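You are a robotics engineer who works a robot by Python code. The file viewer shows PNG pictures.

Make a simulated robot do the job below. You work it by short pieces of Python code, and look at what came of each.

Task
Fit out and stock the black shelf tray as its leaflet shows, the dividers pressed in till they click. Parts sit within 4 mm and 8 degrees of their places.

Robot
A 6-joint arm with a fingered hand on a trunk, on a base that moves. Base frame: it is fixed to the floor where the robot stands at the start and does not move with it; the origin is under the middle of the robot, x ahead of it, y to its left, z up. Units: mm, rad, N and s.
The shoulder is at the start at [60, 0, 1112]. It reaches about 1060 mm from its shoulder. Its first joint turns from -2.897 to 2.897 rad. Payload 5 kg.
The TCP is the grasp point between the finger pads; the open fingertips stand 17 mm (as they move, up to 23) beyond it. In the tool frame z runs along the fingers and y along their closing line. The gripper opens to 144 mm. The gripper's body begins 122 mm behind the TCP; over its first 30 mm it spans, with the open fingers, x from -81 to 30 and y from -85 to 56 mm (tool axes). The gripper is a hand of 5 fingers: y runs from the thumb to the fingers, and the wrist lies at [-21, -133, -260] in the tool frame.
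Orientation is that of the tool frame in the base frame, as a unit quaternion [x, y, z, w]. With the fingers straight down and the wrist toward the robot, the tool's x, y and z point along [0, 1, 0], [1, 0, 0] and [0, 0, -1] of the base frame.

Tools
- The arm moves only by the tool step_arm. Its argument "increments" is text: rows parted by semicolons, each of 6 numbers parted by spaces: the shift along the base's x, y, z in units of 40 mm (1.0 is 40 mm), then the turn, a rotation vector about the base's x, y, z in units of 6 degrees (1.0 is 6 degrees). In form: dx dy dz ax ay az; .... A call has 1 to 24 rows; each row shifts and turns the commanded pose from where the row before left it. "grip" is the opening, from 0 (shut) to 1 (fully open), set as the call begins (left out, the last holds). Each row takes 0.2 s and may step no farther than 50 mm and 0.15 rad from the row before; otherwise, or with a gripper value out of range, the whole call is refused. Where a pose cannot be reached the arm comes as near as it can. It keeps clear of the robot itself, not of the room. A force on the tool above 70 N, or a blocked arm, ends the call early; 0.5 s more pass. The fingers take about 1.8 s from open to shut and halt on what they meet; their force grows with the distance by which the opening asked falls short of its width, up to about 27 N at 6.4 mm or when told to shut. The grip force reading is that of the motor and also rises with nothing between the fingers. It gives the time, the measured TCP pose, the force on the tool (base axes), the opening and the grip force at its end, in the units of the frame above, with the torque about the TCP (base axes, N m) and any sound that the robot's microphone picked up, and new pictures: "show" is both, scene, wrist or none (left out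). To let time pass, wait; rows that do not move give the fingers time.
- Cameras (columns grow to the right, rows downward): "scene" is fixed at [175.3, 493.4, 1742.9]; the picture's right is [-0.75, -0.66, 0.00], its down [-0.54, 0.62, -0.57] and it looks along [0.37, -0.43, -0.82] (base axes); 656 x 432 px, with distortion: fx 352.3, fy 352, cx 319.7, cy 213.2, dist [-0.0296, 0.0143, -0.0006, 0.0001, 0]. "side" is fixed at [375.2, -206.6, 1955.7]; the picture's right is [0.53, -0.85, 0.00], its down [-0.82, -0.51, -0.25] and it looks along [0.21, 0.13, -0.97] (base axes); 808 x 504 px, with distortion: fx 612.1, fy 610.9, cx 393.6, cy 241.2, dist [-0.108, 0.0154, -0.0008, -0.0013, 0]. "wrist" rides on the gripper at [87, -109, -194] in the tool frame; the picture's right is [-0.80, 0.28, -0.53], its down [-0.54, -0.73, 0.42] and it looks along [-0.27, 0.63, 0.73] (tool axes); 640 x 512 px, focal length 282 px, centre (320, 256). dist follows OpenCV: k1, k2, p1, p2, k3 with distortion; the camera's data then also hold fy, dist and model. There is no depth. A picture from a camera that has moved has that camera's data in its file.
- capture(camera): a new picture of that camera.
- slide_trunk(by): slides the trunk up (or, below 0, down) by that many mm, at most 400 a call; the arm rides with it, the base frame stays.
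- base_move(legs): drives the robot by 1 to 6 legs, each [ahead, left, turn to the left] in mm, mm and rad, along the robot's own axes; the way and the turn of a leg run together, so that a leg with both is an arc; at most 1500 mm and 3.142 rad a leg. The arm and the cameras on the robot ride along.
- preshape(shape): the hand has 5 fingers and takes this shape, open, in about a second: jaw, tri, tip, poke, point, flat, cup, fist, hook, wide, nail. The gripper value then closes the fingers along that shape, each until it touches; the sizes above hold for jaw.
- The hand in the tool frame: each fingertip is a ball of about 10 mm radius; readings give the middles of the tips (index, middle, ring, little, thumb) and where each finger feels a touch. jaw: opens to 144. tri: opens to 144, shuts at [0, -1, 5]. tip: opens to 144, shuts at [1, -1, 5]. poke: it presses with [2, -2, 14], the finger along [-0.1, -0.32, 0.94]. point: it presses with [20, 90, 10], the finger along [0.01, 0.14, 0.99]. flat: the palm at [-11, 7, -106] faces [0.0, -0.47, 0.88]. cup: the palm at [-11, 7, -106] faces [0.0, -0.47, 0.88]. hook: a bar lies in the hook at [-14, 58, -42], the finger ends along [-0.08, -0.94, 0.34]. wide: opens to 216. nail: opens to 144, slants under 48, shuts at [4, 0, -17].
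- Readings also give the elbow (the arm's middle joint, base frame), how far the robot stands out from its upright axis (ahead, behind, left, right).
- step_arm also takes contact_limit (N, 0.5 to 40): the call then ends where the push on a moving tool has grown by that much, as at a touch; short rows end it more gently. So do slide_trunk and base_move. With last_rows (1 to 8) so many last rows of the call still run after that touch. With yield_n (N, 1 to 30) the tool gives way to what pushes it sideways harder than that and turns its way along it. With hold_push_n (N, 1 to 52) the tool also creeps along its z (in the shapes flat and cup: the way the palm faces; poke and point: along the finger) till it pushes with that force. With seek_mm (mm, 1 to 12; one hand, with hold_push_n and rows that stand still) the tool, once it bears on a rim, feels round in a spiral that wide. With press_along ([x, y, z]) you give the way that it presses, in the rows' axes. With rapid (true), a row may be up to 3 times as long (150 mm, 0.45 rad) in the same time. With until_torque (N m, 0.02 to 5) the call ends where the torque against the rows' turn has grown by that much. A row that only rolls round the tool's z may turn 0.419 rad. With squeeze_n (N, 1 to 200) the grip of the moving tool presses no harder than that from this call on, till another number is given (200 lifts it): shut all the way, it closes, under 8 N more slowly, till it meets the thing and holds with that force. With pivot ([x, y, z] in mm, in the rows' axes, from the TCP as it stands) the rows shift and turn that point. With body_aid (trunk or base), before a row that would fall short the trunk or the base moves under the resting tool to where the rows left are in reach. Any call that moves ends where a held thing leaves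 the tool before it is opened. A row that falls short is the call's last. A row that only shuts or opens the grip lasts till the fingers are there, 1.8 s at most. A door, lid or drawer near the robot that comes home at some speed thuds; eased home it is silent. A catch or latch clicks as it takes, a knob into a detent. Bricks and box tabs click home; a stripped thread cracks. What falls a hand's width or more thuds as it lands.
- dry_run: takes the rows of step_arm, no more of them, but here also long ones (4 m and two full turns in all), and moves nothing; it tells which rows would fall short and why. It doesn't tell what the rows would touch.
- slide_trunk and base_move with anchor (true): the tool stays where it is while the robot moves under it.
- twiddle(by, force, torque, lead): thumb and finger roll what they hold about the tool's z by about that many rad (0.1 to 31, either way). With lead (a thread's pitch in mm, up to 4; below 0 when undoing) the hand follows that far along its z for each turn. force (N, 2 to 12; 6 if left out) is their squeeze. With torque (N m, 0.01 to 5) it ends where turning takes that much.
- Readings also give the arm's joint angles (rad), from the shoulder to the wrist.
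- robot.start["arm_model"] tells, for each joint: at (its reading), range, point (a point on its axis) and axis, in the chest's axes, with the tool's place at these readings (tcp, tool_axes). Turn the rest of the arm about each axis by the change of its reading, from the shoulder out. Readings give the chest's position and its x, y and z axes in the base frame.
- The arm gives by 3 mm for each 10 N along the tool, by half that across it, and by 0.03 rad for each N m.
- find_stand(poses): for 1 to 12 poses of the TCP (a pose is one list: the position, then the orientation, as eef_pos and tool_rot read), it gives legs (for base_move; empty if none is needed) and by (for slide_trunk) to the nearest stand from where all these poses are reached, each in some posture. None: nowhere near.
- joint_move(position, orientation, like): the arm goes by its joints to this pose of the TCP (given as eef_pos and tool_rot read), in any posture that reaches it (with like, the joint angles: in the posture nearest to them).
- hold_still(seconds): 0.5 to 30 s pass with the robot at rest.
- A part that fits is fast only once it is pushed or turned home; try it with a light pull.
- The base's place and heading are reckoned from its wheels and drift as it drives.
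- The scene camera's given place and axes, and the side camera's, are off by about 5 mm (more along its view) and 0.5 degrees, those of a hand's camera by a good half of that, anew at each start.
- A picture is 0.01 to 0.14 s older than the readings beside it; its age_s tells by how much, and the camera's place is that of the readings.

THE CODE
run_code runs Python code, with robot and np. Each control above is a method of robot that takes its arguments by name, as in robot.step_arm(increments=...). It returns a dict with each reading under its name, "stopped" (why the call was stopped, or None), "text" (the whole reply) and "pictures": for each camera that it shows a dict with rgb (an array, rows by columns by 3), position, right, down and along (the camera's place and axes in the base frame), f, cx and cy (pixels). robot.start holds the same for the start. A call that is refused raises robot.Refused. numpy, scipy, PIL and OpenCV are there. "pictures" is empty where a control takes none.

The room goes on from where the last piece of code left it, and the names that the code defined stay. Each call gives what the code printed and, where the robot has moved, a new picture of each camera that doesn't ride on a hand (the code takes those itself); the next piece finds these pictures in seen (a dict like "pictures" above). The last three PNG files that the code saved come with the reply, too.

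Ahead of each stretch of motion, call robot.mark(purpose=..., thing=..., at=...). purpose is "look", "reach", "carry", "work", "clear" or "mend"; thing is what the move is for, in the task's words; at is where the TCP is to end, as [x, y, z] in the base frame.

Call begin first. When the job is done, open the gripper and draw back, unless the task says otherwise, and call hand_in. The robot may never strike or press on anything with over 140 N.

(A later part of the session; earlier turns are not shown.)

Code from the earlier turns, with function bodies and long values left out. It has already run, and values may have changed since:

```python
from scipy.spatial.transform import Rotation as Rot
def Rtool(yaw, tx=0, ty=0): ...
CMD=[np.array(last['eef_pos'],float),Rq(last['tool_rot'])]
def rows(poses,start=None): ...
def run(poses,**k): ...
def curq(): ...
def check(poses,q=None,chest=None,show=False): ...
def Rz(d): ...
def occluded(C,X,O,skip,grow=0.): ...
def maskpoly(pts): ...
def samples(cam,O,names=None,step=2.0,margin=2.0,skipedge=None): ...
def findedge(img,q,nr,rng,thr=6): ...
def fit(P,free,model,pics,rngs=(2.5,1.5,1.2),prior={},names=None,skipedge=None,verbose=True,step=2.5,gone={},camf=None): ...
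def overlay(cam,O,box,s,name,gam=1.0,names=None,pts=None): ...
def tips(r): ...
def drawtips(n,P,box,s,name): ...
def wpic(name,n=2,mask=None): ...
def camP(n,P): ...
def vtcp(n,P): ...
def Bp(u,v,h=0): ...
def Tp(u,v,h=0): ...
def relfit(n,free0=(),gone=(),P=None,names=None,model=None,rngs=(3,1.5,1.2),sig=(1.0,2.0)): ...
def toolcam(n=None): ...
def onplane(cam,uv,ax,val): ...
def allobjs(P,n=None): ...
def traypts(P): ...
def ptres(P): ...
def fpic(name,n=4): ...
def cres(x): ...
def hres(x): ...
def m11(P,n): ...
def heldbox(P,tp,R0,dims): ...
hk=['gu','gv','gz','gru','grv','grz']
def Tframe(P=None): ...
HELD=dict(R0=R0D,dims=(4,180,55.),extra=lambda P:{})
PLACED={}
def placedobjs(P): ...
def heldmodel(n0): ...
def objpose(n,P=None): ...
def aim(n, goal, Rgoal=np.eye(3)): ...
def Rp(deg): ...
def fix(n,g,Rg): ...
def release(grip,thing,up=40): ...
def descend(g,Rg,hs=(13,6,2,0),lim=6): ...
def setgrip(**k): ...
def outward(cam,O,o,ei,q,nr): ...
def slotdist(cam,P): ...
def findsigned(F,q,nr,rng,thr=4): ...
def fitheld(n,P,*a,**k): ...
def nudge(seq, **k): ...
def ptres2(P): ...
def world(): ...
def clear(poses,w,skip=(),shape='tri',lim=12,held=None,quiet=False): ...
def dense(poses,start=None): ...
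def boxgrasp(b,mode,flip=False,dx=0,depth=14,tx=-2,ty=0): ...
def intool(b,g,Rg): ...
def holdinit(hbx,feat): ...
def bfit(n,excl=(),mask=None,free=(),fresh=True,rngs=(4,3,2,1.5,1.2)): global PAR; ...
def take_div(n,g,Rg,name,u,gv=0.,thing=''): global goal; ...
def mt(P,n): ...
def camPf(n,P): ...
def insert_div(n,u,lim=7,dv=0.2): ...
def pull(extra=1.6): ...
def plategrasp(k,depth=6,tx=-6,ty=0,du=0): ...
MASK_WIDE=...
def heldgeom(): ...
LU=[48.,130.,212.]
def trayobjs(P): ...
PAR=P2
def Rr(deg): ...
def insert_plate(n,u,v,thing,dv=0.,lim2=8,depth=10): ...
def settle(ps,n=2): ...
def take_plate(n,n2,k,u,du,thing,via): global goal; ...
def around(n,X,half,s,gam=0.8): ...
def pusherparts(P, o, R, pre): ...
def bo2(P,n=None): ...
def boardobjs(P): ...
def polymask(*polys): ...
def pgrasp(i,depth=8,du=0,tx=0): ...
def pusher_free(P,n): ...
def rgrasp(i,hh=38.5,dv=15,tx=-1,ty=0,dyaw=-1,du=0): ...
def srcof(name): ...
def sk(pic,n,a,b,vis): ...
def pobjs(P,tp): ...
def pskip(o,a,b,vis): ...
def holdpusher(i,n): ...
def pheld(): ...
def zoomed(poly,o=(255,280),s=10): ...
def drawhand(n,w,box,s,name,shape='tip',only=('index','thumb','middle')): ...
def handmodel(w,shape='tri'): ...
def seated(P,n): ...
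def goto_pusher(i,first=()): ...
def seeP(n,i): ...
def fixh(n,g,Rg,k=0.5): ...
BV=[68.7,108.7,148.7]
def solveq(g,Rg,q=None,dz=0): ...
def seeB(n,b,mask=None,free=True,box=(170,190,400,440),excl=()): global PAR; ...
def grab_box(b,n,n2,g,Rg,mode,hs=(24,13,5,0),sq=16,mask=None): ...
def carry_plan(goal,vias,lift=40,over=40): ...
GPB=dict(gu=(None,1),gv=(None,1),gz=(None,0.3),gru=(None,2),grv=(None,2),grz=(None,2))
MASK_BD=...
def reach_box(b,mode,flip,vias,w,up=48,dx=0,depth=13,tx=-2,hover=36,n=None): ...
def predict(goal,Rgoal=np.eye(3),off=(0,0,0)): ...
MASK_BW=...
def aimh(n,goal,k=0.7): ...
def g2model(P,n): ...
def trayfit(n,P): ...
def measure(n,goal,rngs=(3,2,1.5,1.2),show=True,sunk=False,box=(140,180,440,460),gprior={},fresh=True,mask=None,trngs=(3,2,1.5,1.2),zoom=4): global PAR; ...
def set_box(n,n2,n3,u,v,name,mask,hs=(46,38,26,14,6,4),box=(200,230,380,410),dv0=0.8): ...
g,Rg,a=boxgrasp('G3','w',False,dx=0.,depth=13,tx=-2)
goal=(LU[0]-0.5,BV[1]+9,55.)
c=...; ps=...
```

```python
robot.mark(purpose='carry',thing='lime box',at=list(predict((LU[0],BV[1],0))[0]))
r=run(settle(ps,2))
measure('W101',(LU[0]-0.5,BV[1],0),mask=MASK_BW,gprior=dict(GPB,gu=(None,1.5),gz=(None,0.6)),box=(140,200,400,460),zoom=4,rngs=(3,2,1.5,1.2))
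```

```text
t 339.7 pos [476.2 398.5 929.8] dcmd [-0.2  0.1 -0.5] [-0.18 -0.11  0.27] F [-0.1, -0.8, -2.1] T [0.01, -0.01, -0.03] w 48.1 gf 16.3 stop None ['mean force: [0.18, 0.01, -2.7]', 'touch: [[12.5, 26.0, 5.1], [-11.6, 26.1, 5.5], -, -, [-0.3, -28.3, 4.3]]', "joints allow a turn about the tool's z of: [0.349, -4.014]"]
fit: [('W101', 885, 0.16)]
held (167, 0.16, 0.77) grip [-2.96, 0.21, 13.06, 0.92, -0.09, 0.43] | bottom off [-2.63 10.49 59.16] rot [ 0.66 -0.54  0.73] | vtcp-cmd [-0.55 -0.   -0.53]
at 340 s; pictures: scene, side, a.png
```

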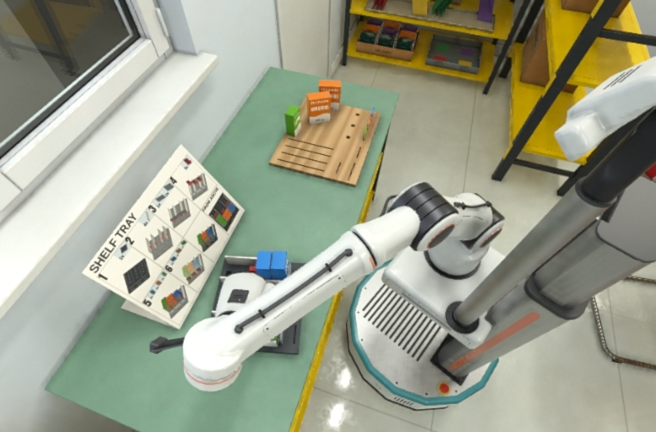

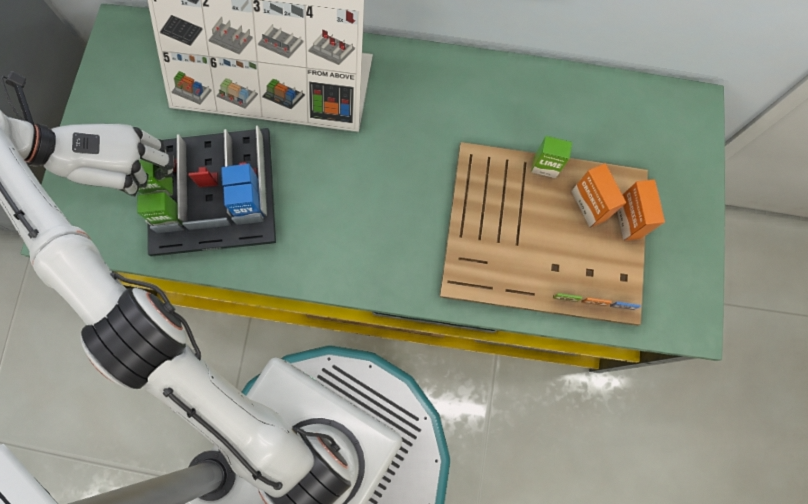

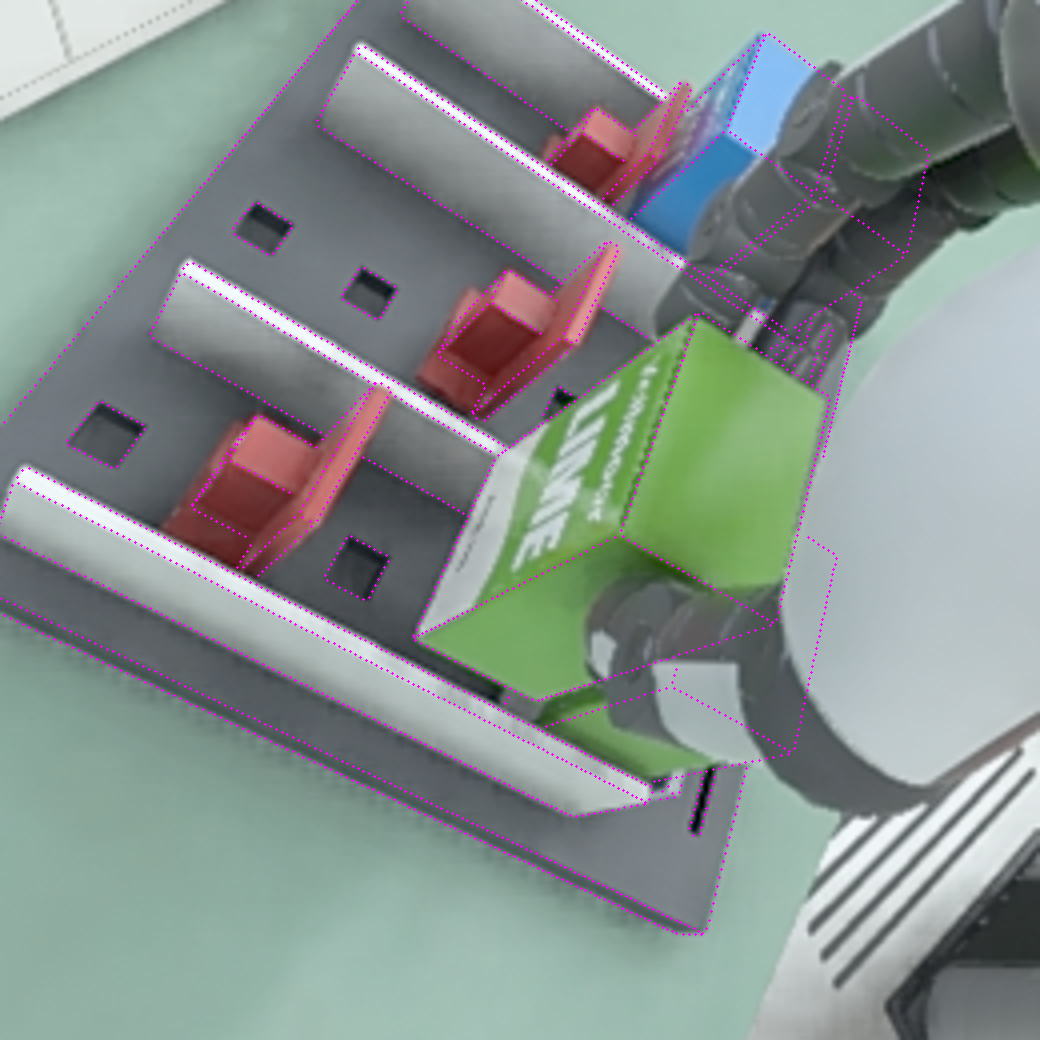

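```python
setgrip(gu=-1.0,gv=-0.3,gz=9.2)
GPB=dict(gu=(None,1),gv=(None,1),gz=(None,0.08),gru=(None,2),grv=(None,2),grz=(None,2))
u,v=LU[0]-0.5,BV[1]+0.5
b,R=measure('W101',(u,v,0),fresh=False,gprior=GPB,show=False,rngs=(2,1.5,1.2))
r=run([aimh('W101',(u,v+dv,h)) for dv,h in ((6,53),(3,49))],contact_limit=3); assert not r['stopped']
b,R=measure('W102',(u,v,0),mask=MASK_BW,gprior=dict(GPB,gu=(None,0.4),gv=(None,0.4)),show=False,rngs=(2,1.5,1.2))
assert abs(b[0]-u)<3.5
set_box('W102','W103','W104',u,v,'bL2',MASK_BW,hs=(44,34,24,14,6,4),dv0=1.5)
```

```text
fit: [('W101', 882, 0.16)]
held (168, 0.38, 0.48) grip [-1.11, -0.66, 9.24, 0.89, 0.32, 0.63] | bottom off [-1.5   9.05 55.36] rot [ 0.63 -0.13  0.93] | vtcp-cmd [-0.55 -0.   -0.53]
t 340.5 pos [474.7 395.  922.4] dcmd [ 1.4  1.  -1.4] [-0.07  0.2   0.06] F [0.7, -0.5, -1.9] T [-0.03, -0.01, 0.03] w 48.1 gf 16.7 stop None ['touch: [[12.1, 26.3, 4.9], [-12.3, 26.4, 4.7], -, -, [-0.5, -27.5, 3.7]]', "joints allow a turn about the tool's z of: [0.349, -4.014]"]
fit: [('W102', 919, 0.16)]
held (170, 0.23, 0.68) grip [-1.06, -1.1, 9.28, 1.4, 0.39, 0.96] | bottom off [-0.53  4.17 48.15] rot [0.56 0.35 0.24] | vtcp-cmd [ 0.1   0.33 -1.28]
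t 342.8 pos [471.6 393.2 881.1] dcmd [0.9 1.  1.8] [-0.13 -0.14  0.44] F [-0.2, 0.0, -2.4] T [0.02, 0.01, 0.04] w 48.4 gf 15.8 stop None ['touch: [[13.8, 25.6, 4.6], [-12.6, 26.0, 4.0], -, -, [-0.1, -28.2, 4.4]]', "joints allow a turn about the tool's z of: [0.349, -1.92]"]
fit: [('W103', 923, 0.16)]
held (119, 0.18, 0.82) grip [-0.81, -1.13, 9.29, 0.56, -1.74, 1.05] | bottom off [ 4.78 -0.84  4.99] rot [-0.82 -2.34  0.35] | vtcp-cmd [ 0.78  0.44 -0.02]
t 344.2 pos [469.9 392.5 876. ] dcmd [ 0.1 -0.   4.6] [-0.24 -0.07  0.28] F [0.3, 0.8, -2.0] T [-0.04, -0.04, 0.02] w 48.8 gf 15.9 stop stopped in row 5: the force on the tool changed by as much as was asked; the commanded pose now lies on the row's line, as far along as the tool got ['touch: [[12.7, 26.5, 5.1], [-12.7, 26.1, 4.9], -, -, [0.6, -27.8, 3.7]]', "joints allow a turn about the tool's z of: [0.524, -1.745]", "stopped in row 5: the force on the tool changed by as much as was asked; the commanded pose now lies on the row's line, as far along as the tool got"]
fit: [('W104', 947, 0.17)]
held (117, 0.21, 0.71) grip [-0.85, -1.15, 9.3, -0.09, -2.48, 1.26] | bottom off [ 1.92 -1.77  0.7 ] rot [-0.66 -0.68  0.07] | vtcp-cmd [ 0.64 -0.41 -0.97]
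at 344 s; pictures: scene, side, a.png
```

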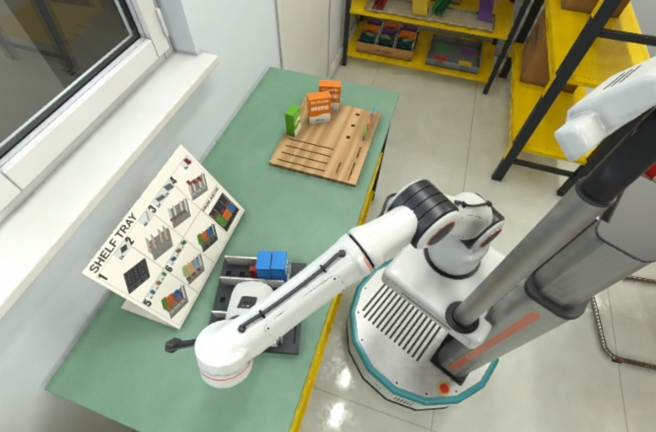

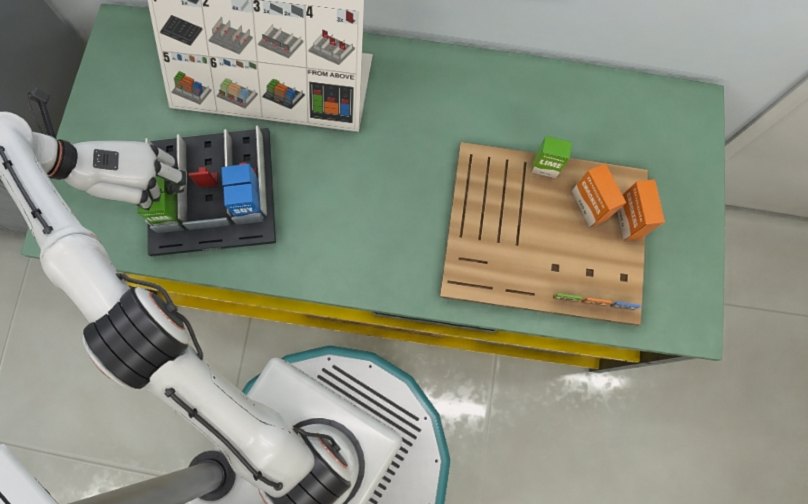

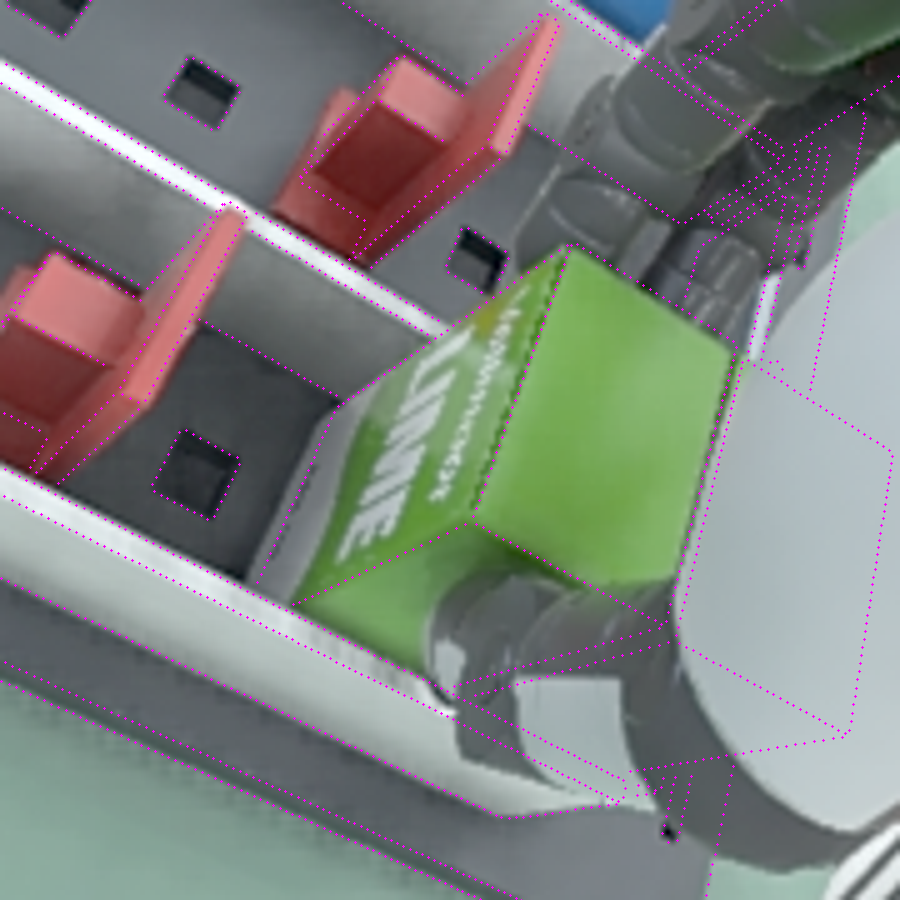

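```python
def refit_held(n,pr=None,rngs=(3,2,1.5,1.2),keys=('gu','gv','gru','grv','grz')):
    global PAR
    PAR=fit(PAR,list(keys),heldmodel(n),[n],rngs=rngs,names=['held'],step=1.2,prior=pr or dict(gu=(None,1),gv=(None,1),gru=(None,2),grv=(None,2),grz=(None,2)))
    b,R=objpose(n); print(n,'grip',[round(float(PAR[k]),2) for k in hk],'bottom',b,'rot',np.degrees(Rot.from_matrix(R).as_rotvec())); return b,R
PLACED.pop('bL2')
for n in ('W101','W102','W103','W104'):
    setgrip(gu=-1.05,gv=-1.0,gz=9.3,gru=1.2,grv=0.3,grz=0.9); refit_held(n)
overlay(camP('W104',PAR),heldmodel('W104')(PAR,0),(235,265,360,375),9,'a.png',0.6)
```

```text
fit: [('W101', 218, 0.22)]
W101 grip [-0.97, -1.2, 9.3, 1.03, 0.31, 0.59] bottom [ 46.18 117.96  55.42] rot [ 0.76 -0.15  0.88]
fit: [('W102', 218, 0.22)]
W102 grip [-1.06, -1.24, 9.3, 1.04, 0.26, 0.72] bottom [ 47.2  112.56  48.17] rot [ 0.2   0.23 -0.  ]
fit: [('W103', 161, 0.16)]
W103 grip [-1.22, -0.99, 9.3, 1.42, -0.41, 0.45] bottom [ 49.46 110.09   4.9 ] rot [ 0.06 -1.03 -0.26]
fit: [('W104', 152, 0.15)]
W104 grip [-1.46, -0.96, 9.3, 1.16, -0.54, 0.66] bottom [ 45.3  109.96   0.73] rot [ 0.61  1.24 -0.55]
at 344 s; pictures: a.png
```

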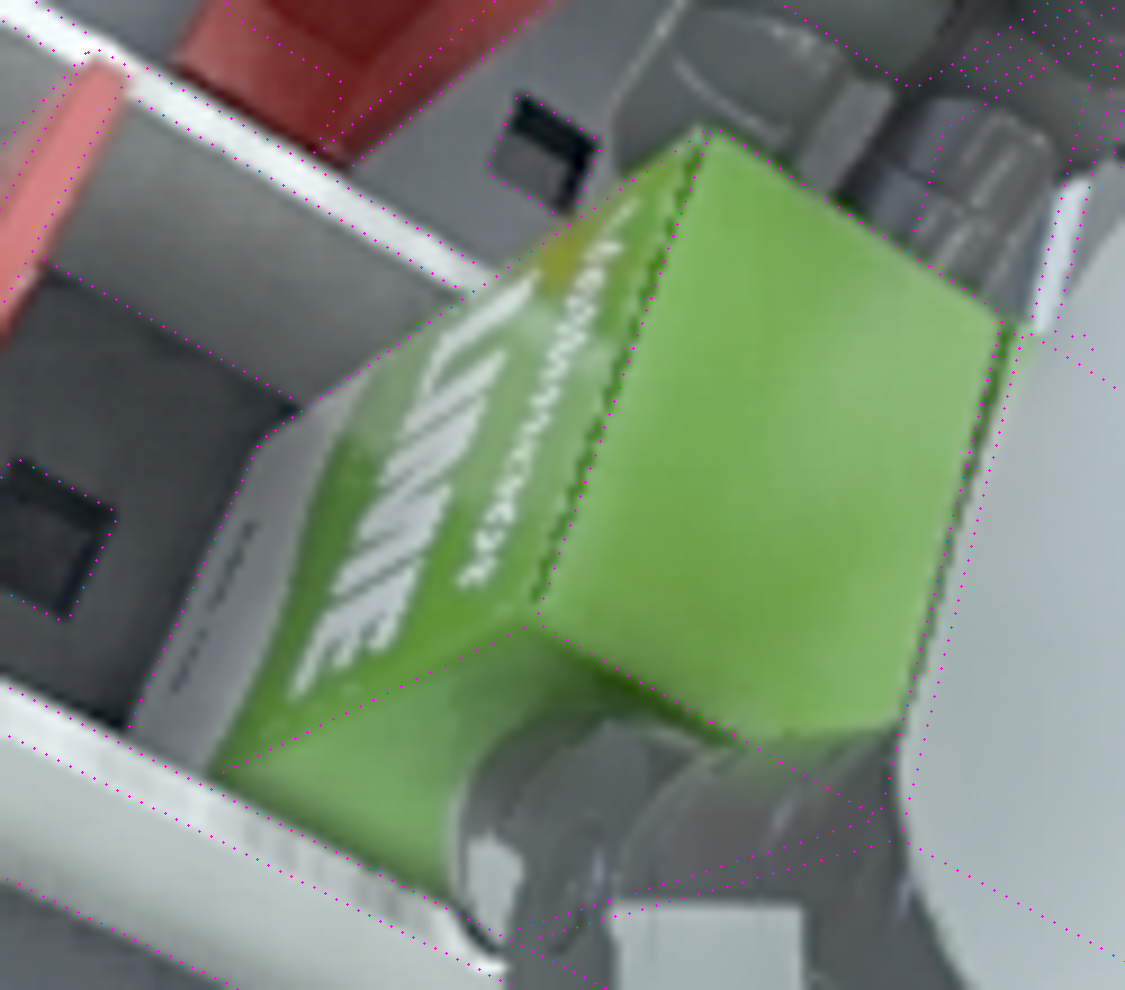

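```python
setgrip(gu=-1.2,gv=-1.05,gz=9.3,gru=1.15,grv=-0.05,grz=0.65); print(objpose('W104'))
r=run([aim('W104',(u+0.2,v,h)) for h in (1.8,1.8)])
r=run([(CMD[0]-[0,0,d_],CMD[1]) for d_ in (1.2,2.4,3.6)],contact_limit=3)
def campose(n,mask=None):
    global PAR
    wpic(n,4,mask); ek=[f'e{n}_{i}' for i in range(6)]; P=dict(PAR)
    for k in ek: P[k]=0.
    pr={k:(0,0.5 if i<3 else 1.0) for i,k in enumerate(ek)}
    big=[k for k in trayobjs(P) if k!='tray']+[k for k in PLACED if k[:2] in('pd','pf')]
    P=fit(P,ek,heldmodel(n),[n],rngs=(3,2),step=2,prior={k:(0,s*0.4) for k,(m,s) in pr.items()},names=big,verbose=False)
    PAR=fit(P,ek,heldmodel(n),[n],rngs=(1.5,1.2),step=2,prior=pr,names=big+['tray'],verbose=True,skipedge=lambda pic,o,a,b,vis:o=='tray' and a[2]==-1 and b[2]==-1)
    print('vtcp-cmd',vtcp(n,PAR)[0]-CMD[0])
campose('W105',MASK_BW); b,R=refit_held('W105',pr=dict(gu=(None,.5),gv=(None,.5),gru=(None,1),grv=(None,.3),grz=(None,1)),rngs=(2,1.5,1.2))
overlay(camP('W105',PAR),heldmodel('W105')(PAR,0),(235,265,360,375),9,'a.png',0.6)
```

```text
(array([ 44.66, 109.86,   0.75]), array([[ 1.  ,  0.01,  0.03],
       [-0.01,  1.  , -0.01],
       [-0.03,  0.01,  1.  ]]))
t 344.7 pos [470.8 393.6 876.5] dcmd [ 0.5  1.  -0.6] [ 0.21  0.08 -0.2 ] F [0.8, -1.2, -2.0] T [0.02, -0.02, 0.01] w 48.8 gf 15.9 stop None ['touch: [[13.3, 25.4, 4.8], [-13.1, 25.9, 4.6], -, -, [-0.6, -27.9, 3.7]]', "joints allow a turn about the tool's z of: [0.524, -1.92]"]
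t 346.0 pos [469.  392.5 874.7] dcmd [-1.3 -0.1  1.2] [ 0.36  0.01 -0.2 ] F [0.1, 0.4, 0.5] T [-0.03, 0.0, 0.02] w 48.8 gf 15.8 stop stopped in row 3: the force on the tool changed by as much as was asked; the commanded pose now lies on the row's line, as far along as the tool got ['touch: [[13.0, 25.1, 4.6], [-13.1, 25.7, 4.9], -, -, [-0.3, -27.8, 4.4]]', "joints allow a turn about the tool's z of: [0.524, -1.92]", "stopped in row 3: the force on the tool changed by as much as was asked; the commanded pose now lies on the row's line, as far along as the tool got"]
fit: [('W105', 930, 0.17)]
vtcp-cmd [ 0.82  0.1  -0.44]
fit: [('W105', 154, 0.12)]
W105 grip [-1.54, -0.94, 9.3, 1.46, -0.53, 0.33] bottom [ 47.04 109.47  -0.09] rot [ 0.45 -0.35 -0.4 ]
at 346 s; pictures: scene, side, a.png
```

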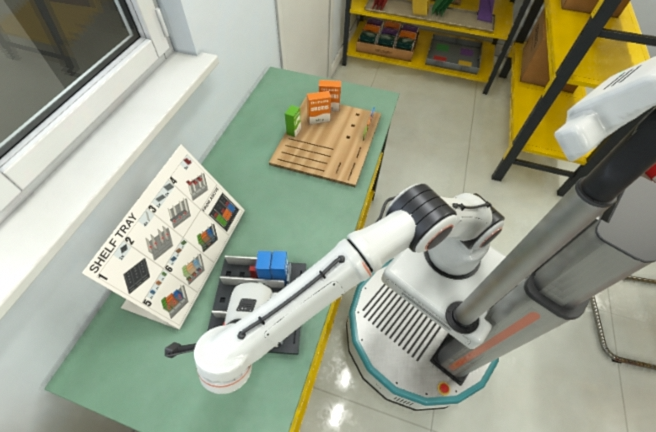

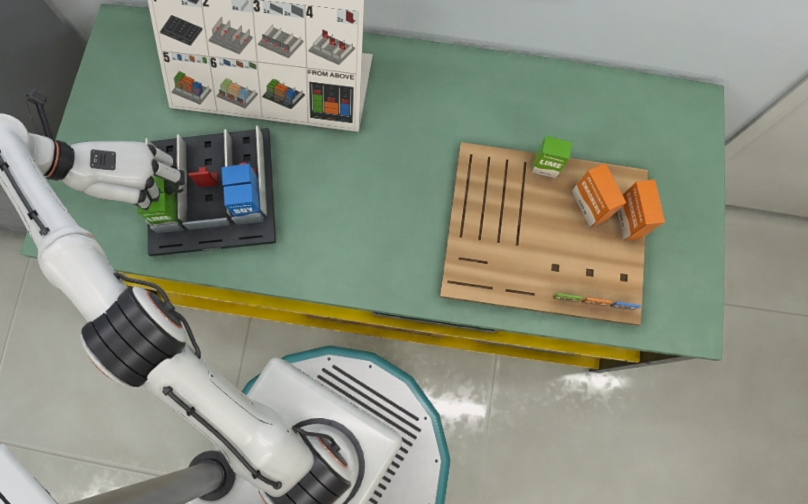

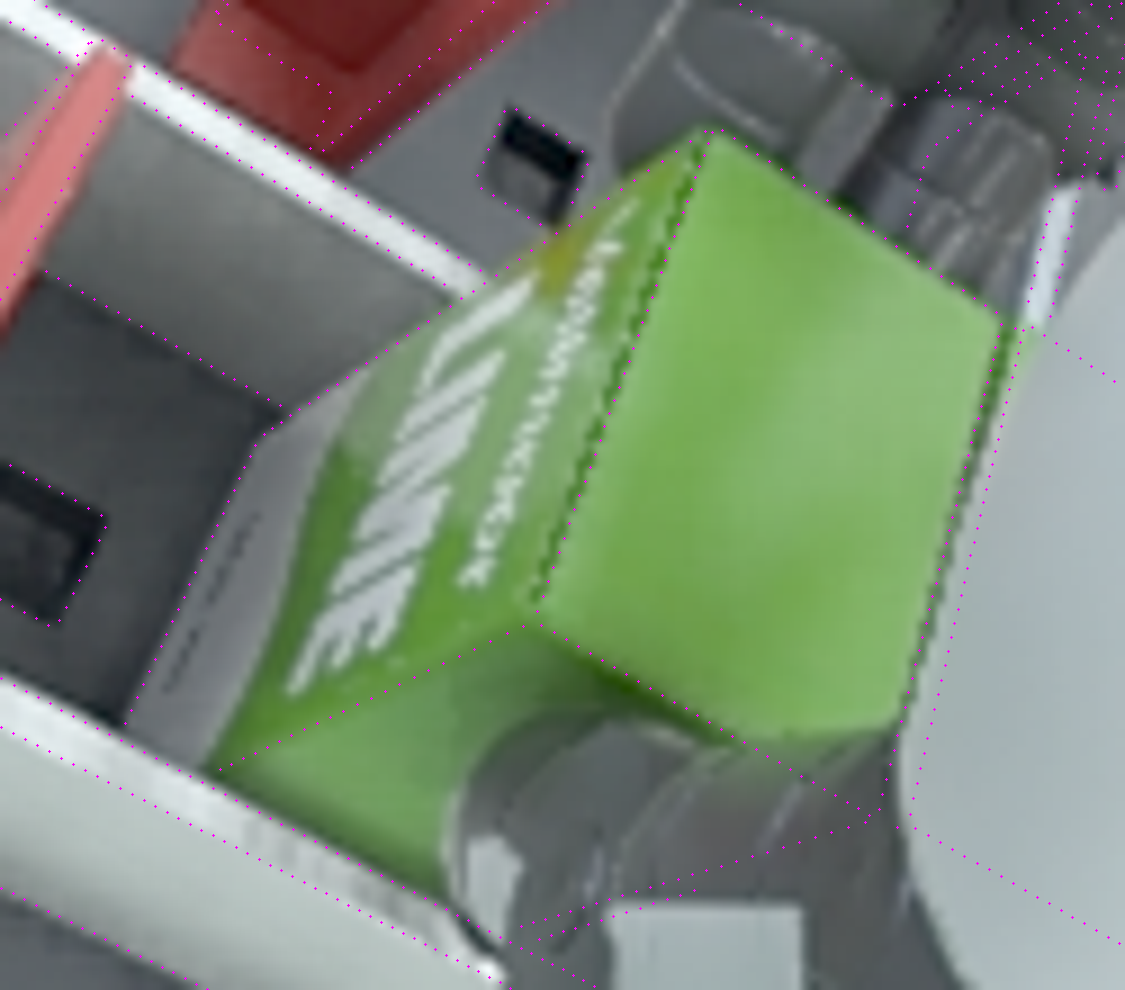

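```python
PLACED['bL2']=(b[0],b[1],*HELD['dims'])
release(0.465,'lime box',up=45)
ps,g,Rg,c=reach_box('G1','w',False,[(Tp(200,125,150),Rtool(-52,-2,0)),(Bp(-60,190,165),Rtool(-62,-2,0))],67,up=50,hover=38)
assert c>4
robot.mark(purpose='reach',thing='lime box',at=list(g))
run(settle(ps,2))
seeB('W106','G1',mask=MASK_WIDE)
```

```text
t 347.5 pos [468.9 392.4 874.8] dcmd [-0.1 -0.1  0.1] [0. 0. 0.] F [0.5, -0.1, -0.4] T [0.02, 0.0, -0.02] w 67.0 gf 0.1 stop None ['mean force: [0.38, 0.15, -0.04]', "joints allow a turn about the tool's z of: [0.524, -1.92]"]
20 rows; max err 0.0 max dq [0.09 0.11 0.17 0.04 0.12 0.07] min|q5| 1.45 end [-0.07  0.74  1.02 -1.14  1.52  1.07]
clearance {'bL1': (8.9, 'middle0', 0), 'bL2': (5.6, 'thumb0', 0)}
clearance {'G1': (18.5, 'thumb0', 65)}
t 353.1 pos [ 939.2 -229.3  912.5] dcmd [-0.9  0.8  1.3] [-0.25  0.27  0.3 ] F [-0.4, 0.5, 0.9] T [-0.01, -0.05, -0.05] w 67.0 gf 0.0 stop None ['mean force: [-0.08, -0.01, -0.33]', "joints allow a turn about the tool's z of: [0.349, -2.443]"]
fit: [('W106', 190, 0.1)]
vtcp-cmd [ 0.5  -1.39  0.49] [-0.26  0.33  0.25] reading-cmd [-0.91  0.85  1.26]
fit: [('W106', 142, 0.23)]
G1 moved [ 0.63 -0.44 -0.98]
tips in box frame (w,d,z from top) [[ 44.28  14.    26.44]
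 [ 45.35 -11.58  25.93]
 [-43.79  -1.29  24.21]]
at 353 s; pictures: scene, side, a.png
```

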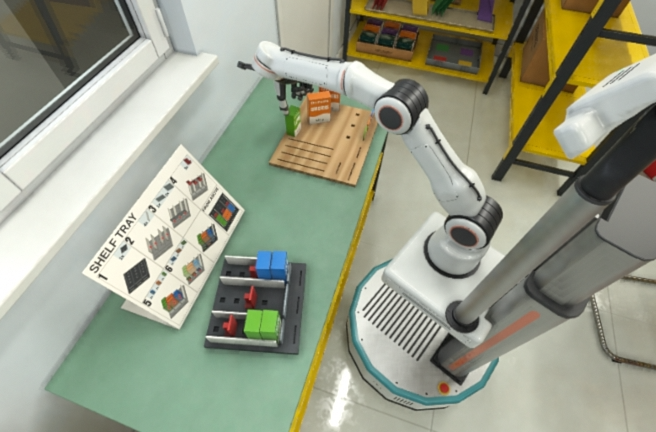

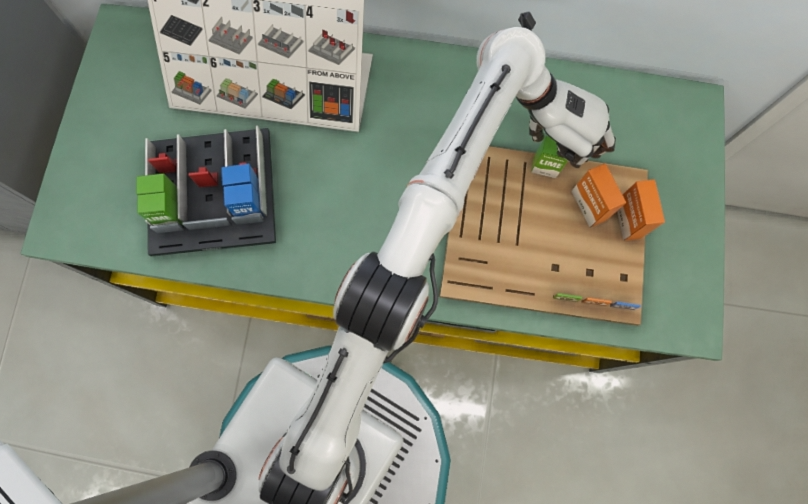

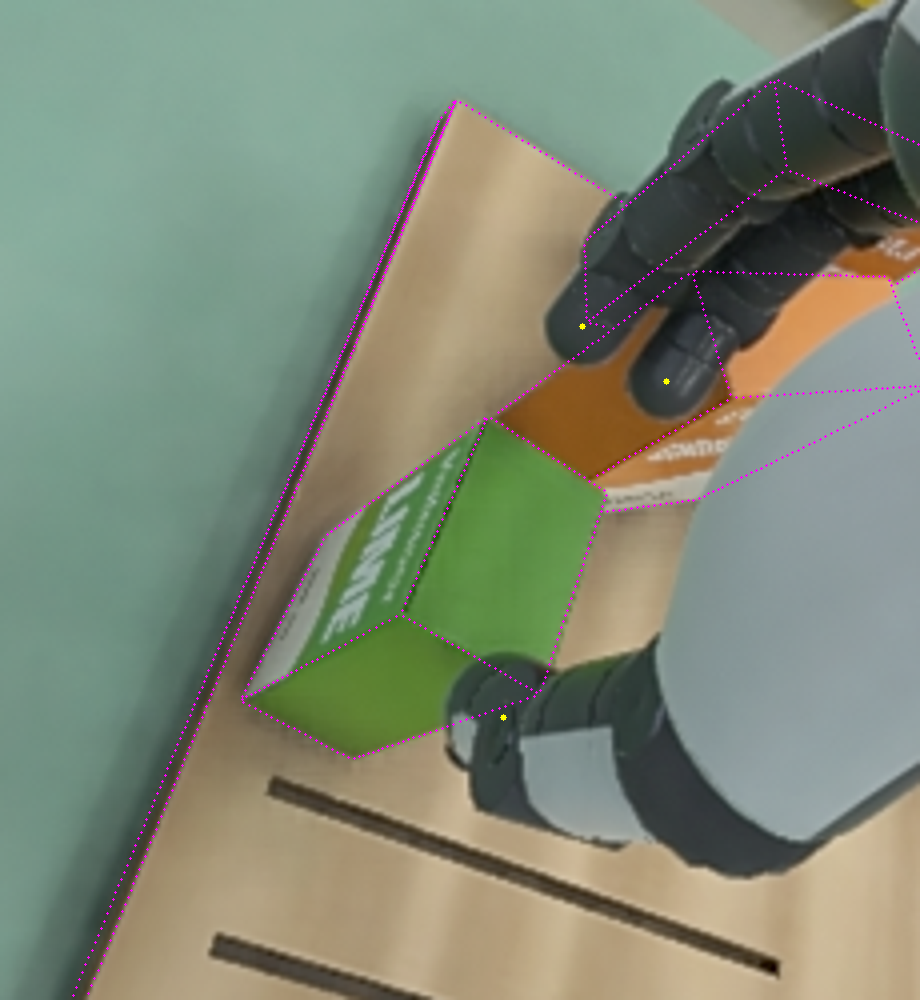

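```python
g,Rg,a=boxgrasp('G1','w',False,dx=0.,depth=12.5,tx=-2)
grab_box('G1','W106','W107',g,Rg,'w',mask=MASK_WIDE)
goal=(LU[0],BV[2]+7,80.)
ps,c,hp_=carry_plan(goal,lambda hR:[(Bp(60,240,170),Rtool(-62,-2,0)),(Tp(330,160,205),Rtool(-50,-2,0)),(Tp(150,163,202),Rtool(-49,-2,0))],lift=32,over=18)
d=robot.dry_run(increments=rows(ps[:24]))['text']; print(d[:300])
assert c>4.5 and d.startswith('every')
robot.mark(purpose='carry',thing='lime box',at=list(predict((LU[0],BV[2],0))[0]))
r=run(settle(ps,2))
campose('W108',MASK_BW); b,R=refit_held('W108')
overlay(camP('W108',PAR),heldmodel('W108')(PAR,0),(160,220,400,440),5,'a.png',0.6)
```

```text
t 355.1 pos [ 939.7 -229.2  873.4] dcmd [-0.8  0.7 -0.1] [-0.24  0.39  0.02] F [0.0, 0.5, 0.5] T [-0.01, -0.02, 0.02] w 67.0 gf 0.2 stop None ["joints allow a turn about the tool's z of: [0.524, -2.443]"]
t 356.8 pos [ 939.4 -228.8  872.9] dcmd [-1.1  1.1 -0.6] [-0.24  0.39  0.02] F [0.2, -0.6, -0.6] T [0.03, 0.04, 0.0] w 50.4 gf 16.1 stop None ['mean force: [-0.04, -0.15, 0.1]', 'touch: [[12.6, 27.4, 4.9], [-13.0, 27.1, 4.6], -, -, [0.6, -27.4, 4.1]]', "joints allow a turn about the tool's z of: [0.524, -2.443]"]
[[11.8, 34.0, 4.7], [-13.1, 35.1, 6.1], [-35.7, -10.3, -86.7], [-51.3, -9.8, -95.0], [-0.6, -34.7, 3.7]]
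fit: [('W107', 188, 0.07)]
vtcp-cmd [-0.29  0.24 -0.39] [-0.3   0.48 -0.01] reading-cmd [-1.09  1.1  -0.59]
grip [0.9, 0.2, 8.4, 0.0, 0.0, 0.0]
21 rows; max err 0.0 max dq [0.08 0.13 0.17 0.12 0.18 0.11] min|q5| 1.39 end [-1.28  0.86  0.7  -1.6   2.55  1.06]
clearance {'board': (6.2, 'held', 0), 'O1': (12.8, 'middle1', 0), 'pp0': (11.1, 'held', 80), 'bR2': (16.0, 'held', 56), 'bL2': (10.1, 'held', 80)}
every row is in reach
fingertips at the last pose, as now bent (base frame): [[537.0, 403.0, 952.0], [518.0, 387.0, 952.0], [471.0, 412.0, 1042.0], [459.0, 403.0, 1050.0], [486.0, 451.0, 950.0]]
t 362.4 pos [505.3 420.6 957. ] dcmd [-0.5 -1.3  1.3] [-0.35  0.28  0.06] F [0.3, -0.5, -2.1] T [0.0, 0.04, 0.02] w 48.4 gf 16.2 stop None ['mean force: [0.05, -0.02, -2.52]', 'touch: [[11.4, 26.2, 4.3], [-13.8, 26.6, 4.7], -, -, [-0.5, -26.9, 3.6]]', "joints allow a turn about the tool's z of: [0.0, -3.84]"]
fit: [('W108', 749, 0.18)]
vtcp-cmd [-0.4  -1.47  0.43]
fit: [('W108', 210, 0.15)]
W108 grip [-0.77, 0.5, 8.42, 0.62, -0.79, 0.8] bottom [ 48.96 155.27  80.95] rot [ 0.07 -1.19  0.88]
at 362 s; pictures: scene, side, a.png
```

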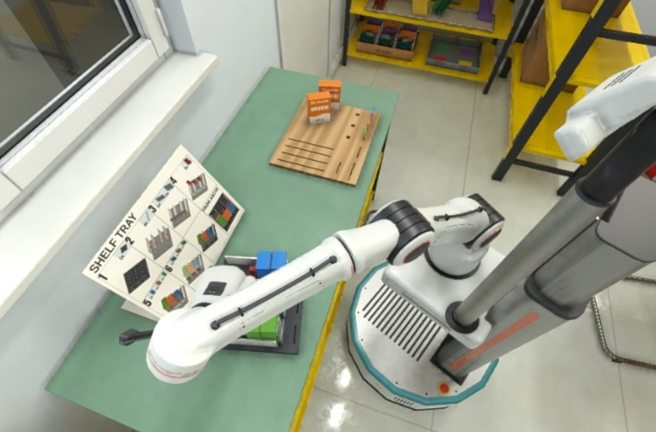

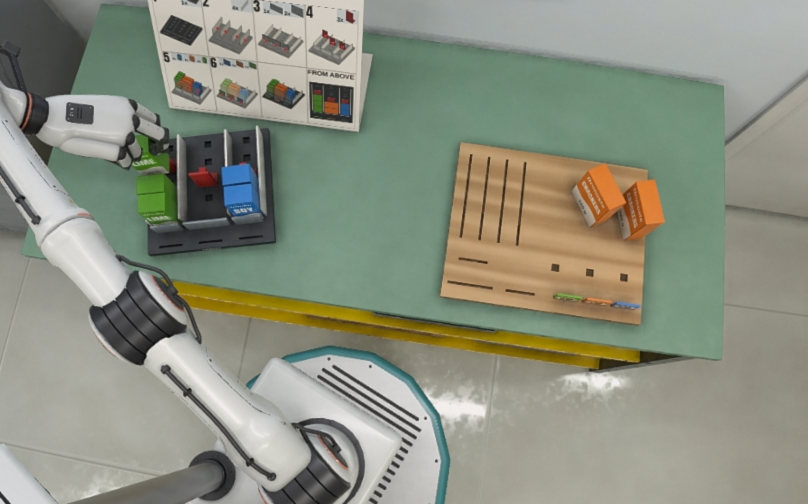

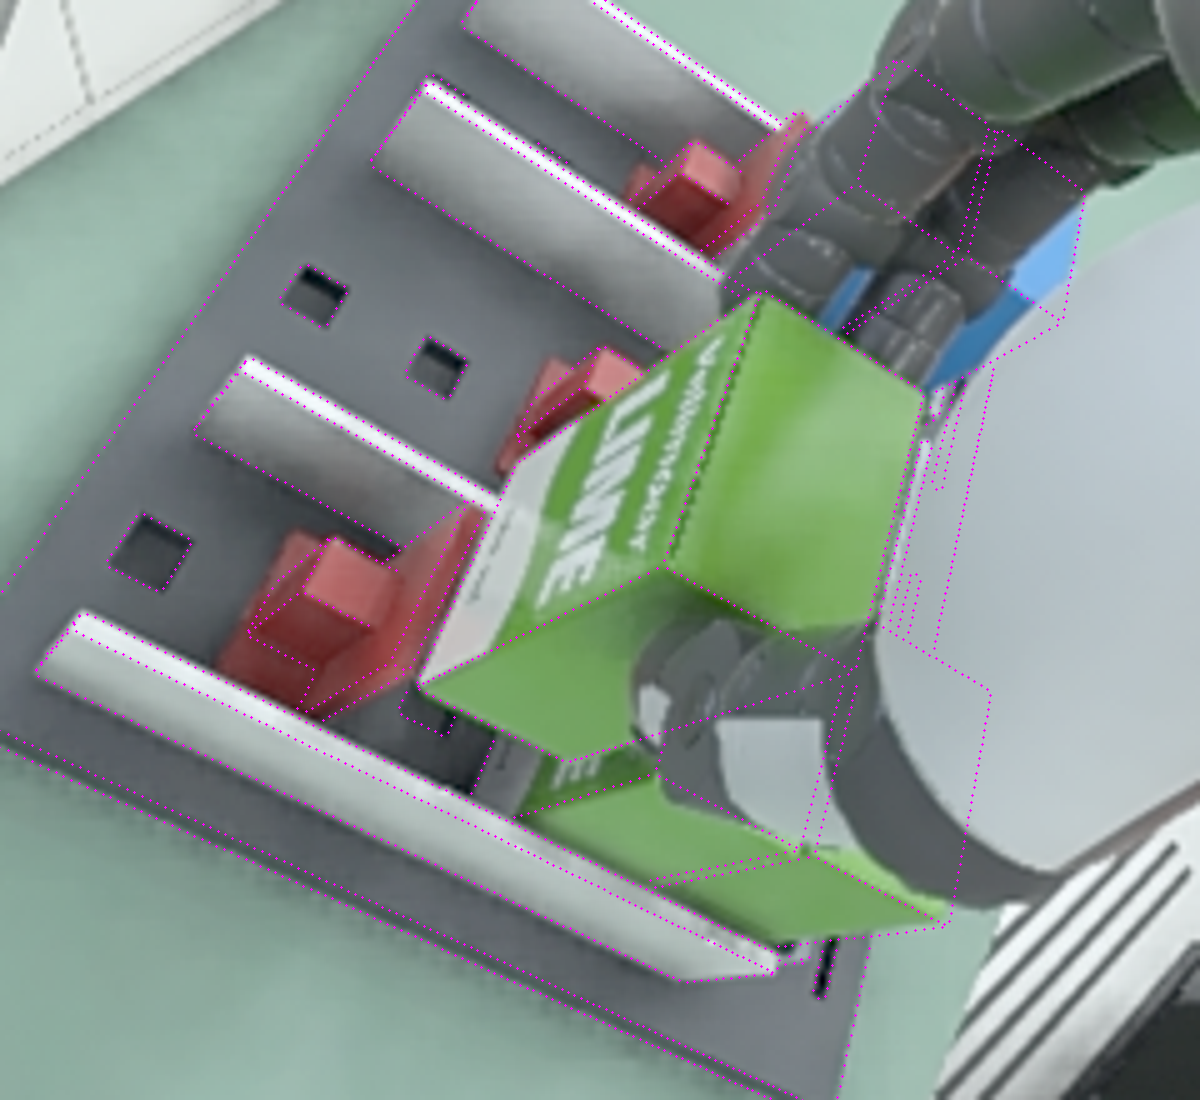

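```python
TIGHT=dict(gu=(None,.15),gv=(None,.3),gru=(None,.5),grv=(None,.1),grz=(None,.5))
def look(n,mask,show=False,box=(200,230,380,410),pr=None):
    campose(n,mask); b,R=refit_held(n,pr=pr or TIGHT,rngs=(2,1.5,1.2))
    if show: overlay(camP(n,PAR),heldmodel(n)(PAR,0),box,6,'a.png',0.6)
    return b,R
u,v=LU[0]-0.2,BV[2]+0.7
r=run([aimh('W108',(u,v+dv,h)) for dv,h in ((3,78),(1.2,73),(1,62),(1,52),(1,50))],contact_limit=3); assert not r['stopped']
b,R=look('W109',MASK_BW); assert abs(b[0]-u)<3.5 and abs(b[1]-v)<4
r=run([aimh('W109',(u,v+0.5,h)) for h in (44,34,24,14,6,4)],contact_limit=3); assert not r['stopped']
b,R=look('W110',MASK_BW)
r=run([aim('W110',(u,v,h)) for h in (2.2,0.7,-0.5,-1.8,-3)],contact_limit=3)
b,R=look('W111',MASK_BW,show=True)
```

```text
t 364.4 pos [502.8 416.4 923.9] dcmd [ 0.4 -1.5 -1. ] [-0.26  0.18  0.22] F [-1.0, -0.4, -2.0] T [-0.01, 0.01, -0.03] w 48.2 gf 16.3 stop None ['touch: [[11.5, 26.2, 5.2], [-12.9, 27.0, 5.0], -, -, [0.4, -26.8, 4.3]]', "joints allow a turn about the tool's z of: [0.175, -3.84]"]
fit: [('W109', 772, 0.18)]
vtcp-cmd [ 0.05 -2.14 -1.32]
fit: [('W109', 185, 0.22)]
W109 grip [-0.65, -0.33, 8.42, 0.56, -0.45, 1.19] bottom [ 48.28 149.35  48.39] rot [0.13 0.39 0.49]
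t 366.6 pos [502.5 418.5 878.9] dcmd [ 0.2 -0.1 -1.3] [-0.42  0.13  0.1 ] F [-0.8, 0.5, -2.8] T [-0.03, -0.04, 0.03] w 47.8 gf 16.1 stop None ['touch: [[12.5, 25.7, 4.9], [-13.4, 27.4, 5.4], -, -, [-0.1, -26.9, 4.3]]', "joints allow a turn about the tool's z of: [0.175, -1.92]"]
fit: [('W110', 727, 0.2)]
vtcp-cmd [-0.06 -0.77 -1.09]
fit: [('W110', 108, 0.19)]
W110 grip [-0.75, -0.16, 8.42, 1.54, -0.55, 0.78] bottom [ 47.52 152.41   3.85] rot [ 1.09 -0.26 -0.41]
t 368.1 pos [503.2 416.5 875.7] dcmd [ 1.4 -0.8  2.4] [-0.17  0.14  0.29] F [-0.3, 0.9, -0.7] T [0.03, 0.01, 0.0] w 48.4 gf 15.9 stop stopped in row 5: the force on the tool changed by as much as was asked; the commanded pose now lies on the row's line, as far along as the tool got ['touch: [[12.4, 25.5, 5.0], [-13.3, 27.1, 5.3], -, -, [0.8, -28.4, 4.8]]', "joints allow a turn about the tool's z of: [0.175, -1.92]", "stopped in row 5: the force on the tool changed by as much as was asked; the commanded pose now lies on the row's line, as far along as the tool got"]
fit: [('W111', 748, 0.2)]
vtcp-cmd [-0.74 -0.7  -0.02]
fit: [('W111', 107, 0.15)]
W111 grip [-0.94, -0.29, 8.42, 2.03, -0.62, 0.84] bottom [ 48.44 150.37   0.45] rot [0.55 0.11 0.16]
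at 368 s; pictures: scene, side, a.png
```

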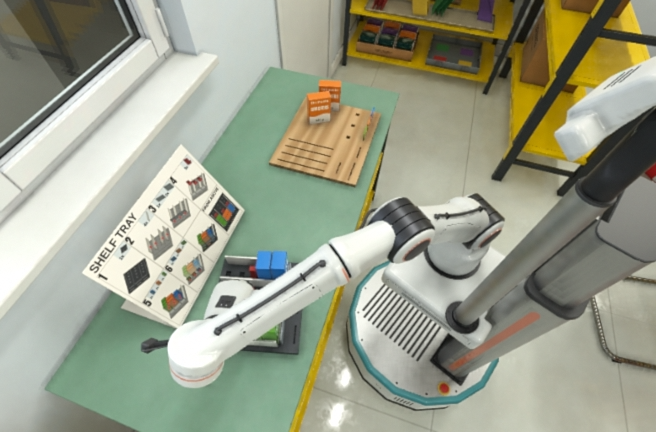

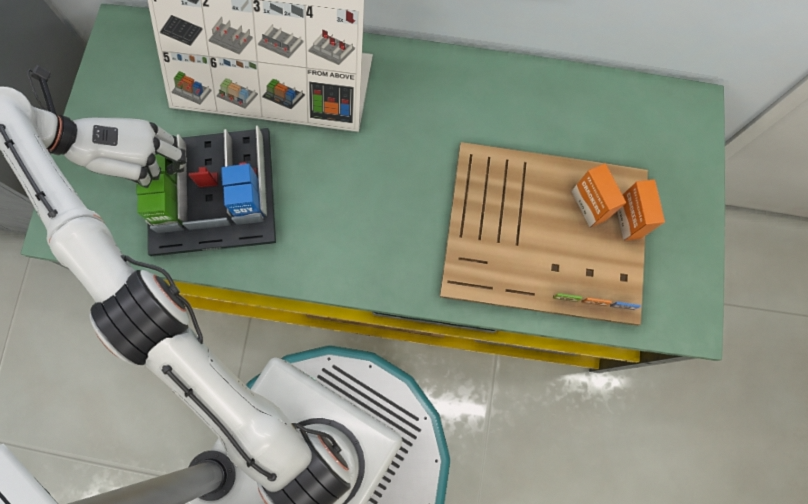

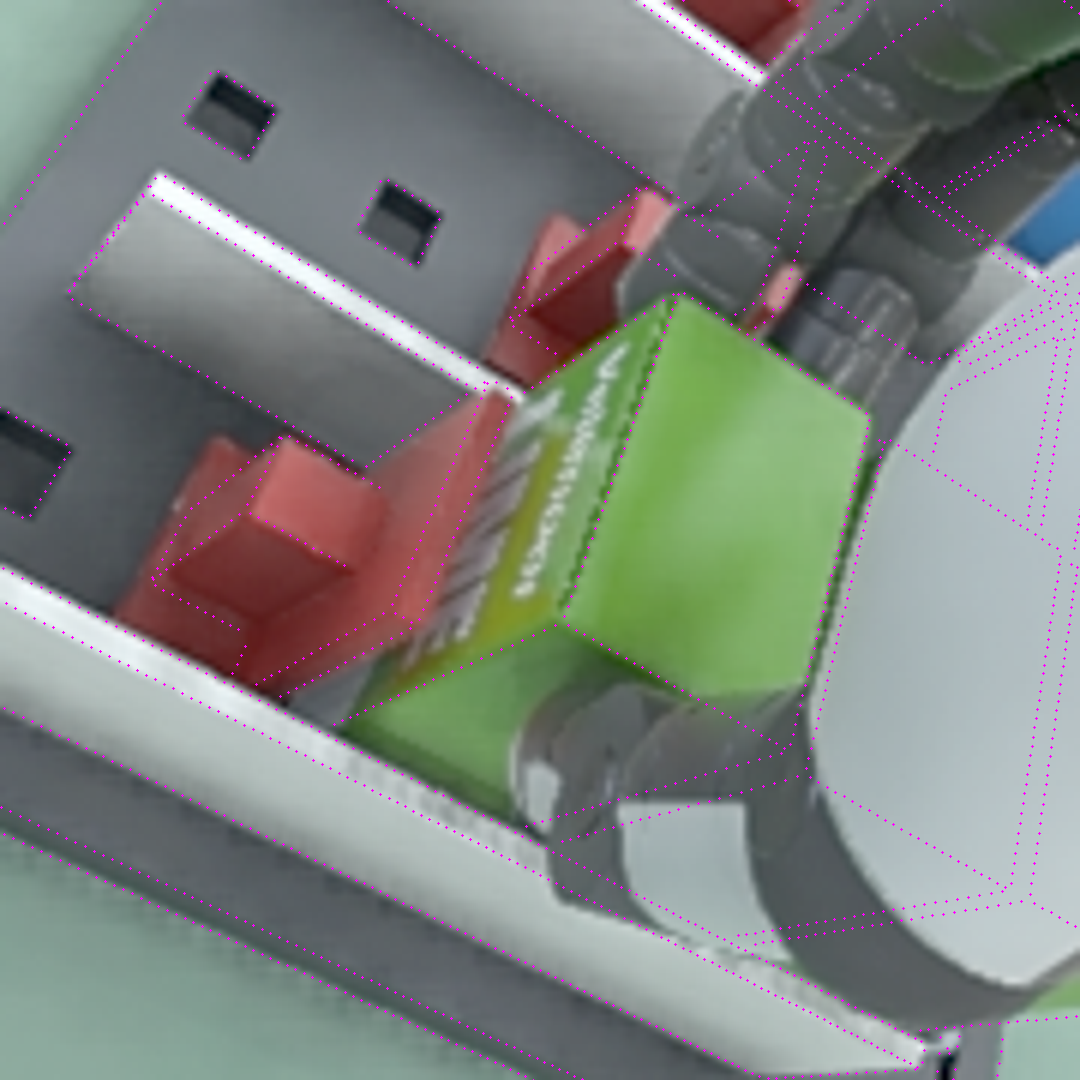

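```python
PLACED['bL3']=(b[0],149.6,*HELD['dims'])
release(0.455,'lime box',up=45)
for dx in (10,18,24):
  for tx in (-2,3):
    g,Rg,a=boxgrasp('O2','d',True,dx=dx,depth=11,tx=tx); print(dx,tx,solveq(g,Rg)[0],end=' '); clear([(g+[0,0,h],Rg) for h in range(0,50,5)],47,lim=20)
for bx in ('O1','O2'):
  for tx in (0,3):
    g,Rg,a=boxgrasp(bx,'w',False,depth=7,tx=tx); print(bx,tx,solveq(g,Rg),solveq(g+[0,0,32],Rg),solveq(g+[0,0,50],Rg),end=' '); clear([(g+[0,0,h],Rg) for h in range(0,50,5)],100,lim=20)
```

```text
t 369.6 pos [503.3 416.3 875.8] dcmd [ 0.1 -0.2  0.1] [0. 0. 0.] F [-0.3, -0.1, -0.1] T [-0.03, 0.02, -0.01] w 65.0 gf 0.0 stop None ['mean force: [-0.34, 0.17, -0.11]', "joints allow a turn about the tool's z of: [0.175, -1.92]"]
10 -2 [ 0.27  0.67  1.19 -0.8   0.92  0.7 ] clearance {'O1': (0.3, 'thumb0', 0), 'O2': (3.6, 'thumb0', 2)}
10 3 [ 0.29  0.73  1.06 -0.71  1.04  0.53] clearance {'O1': (2.3, 'thumb0', 0), 'O2': (3.5, 'thumb0', 1)}
18 -2 [ 0.26  0.69  1.16 -0.8   0.93  0.7 ] clearance {'O1': (2.4, 'thumb0', 0), 'O2': (3.6, 'thumb0', 2)}
18 3 [ 0.28  0.75  1.03 -0.72  1.06  0.53] clearance {'O1': (4.4, 'thumb0', 0), 'O2': (3.5, 'thumb0', 1)}
24 -2 [ 0.25  0.7   1.14 -0.81  0.95  0.69] clearance {'O1': (4.0, 'thumb0', 0), 'O2': (3.6, 'thumb0', 2)}
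24 3 [ 0.27  0.76  1.01 -0.72  1.07  0.53] clearance {'O1': (6.0, 'thumb0', 0), 'O2': (3.5, 'thumb0', 1)}
O1 0 (array([ 0.45,  0.95,  0.7 ,  0.14,  1.67, -1.98]), np.float64(0.0)) (array([ 0.45,  0.96,  0.6 ,  0.09,  1.77, -1.97]), np.float64(0.0)) (array([ 0.45,  0.98,  0.52,  0.06,  1.83, -1.96]), np.float64(0.0)) clearance {'O1': (5.2, 'thumb0', 0)}
O1 3 (array([ 0.43,  0.97,  0.65,  0.07,  1.7 , -1.95]), np.float64(0.0)) (array([ 0.43,  0.99,  0.53,  0.02,  1.81, -1.94]), np.float64(0.0)) (array([ 0.43,  1.02,  0.43, -0.02,  1.89, -1.94]), np.float64(0.0)) clearance {'O1': (5.3, 'thumb0', 0)}
O2 0 (array([ 0.54,  1.09,  0.45,  0.11,  1.65, -1.74]), np.float64(0.0)) (array([ 0.54,  1.24,  0.1 ,  0.  ,  1.87, -1.73]), np.float64(2.3)) (array([ 0.54,  1.25,  0.03, -0.03,  1.93, -1.72]), np.float64(8.4)) clearance {'O2': (5.2, 'thumb0', 0)}
O2 3 (array([ 0.52,  1.2 ,  0.23, -0.01,  1.78, -1.72]), np.float64(0.7)) (array([ 0.52,  1.22,  0.12, -0.06,  1.88, -1.72]), np.float64(12.3)) (array([ 0.52,  1.01,  0.48,  0.03,  1.7 , -1.7 ]), np.float64(13.1)) clearance {'O2': (5.3, 'thumb0', 0)}
at 370 s; pictures: scene, side
```

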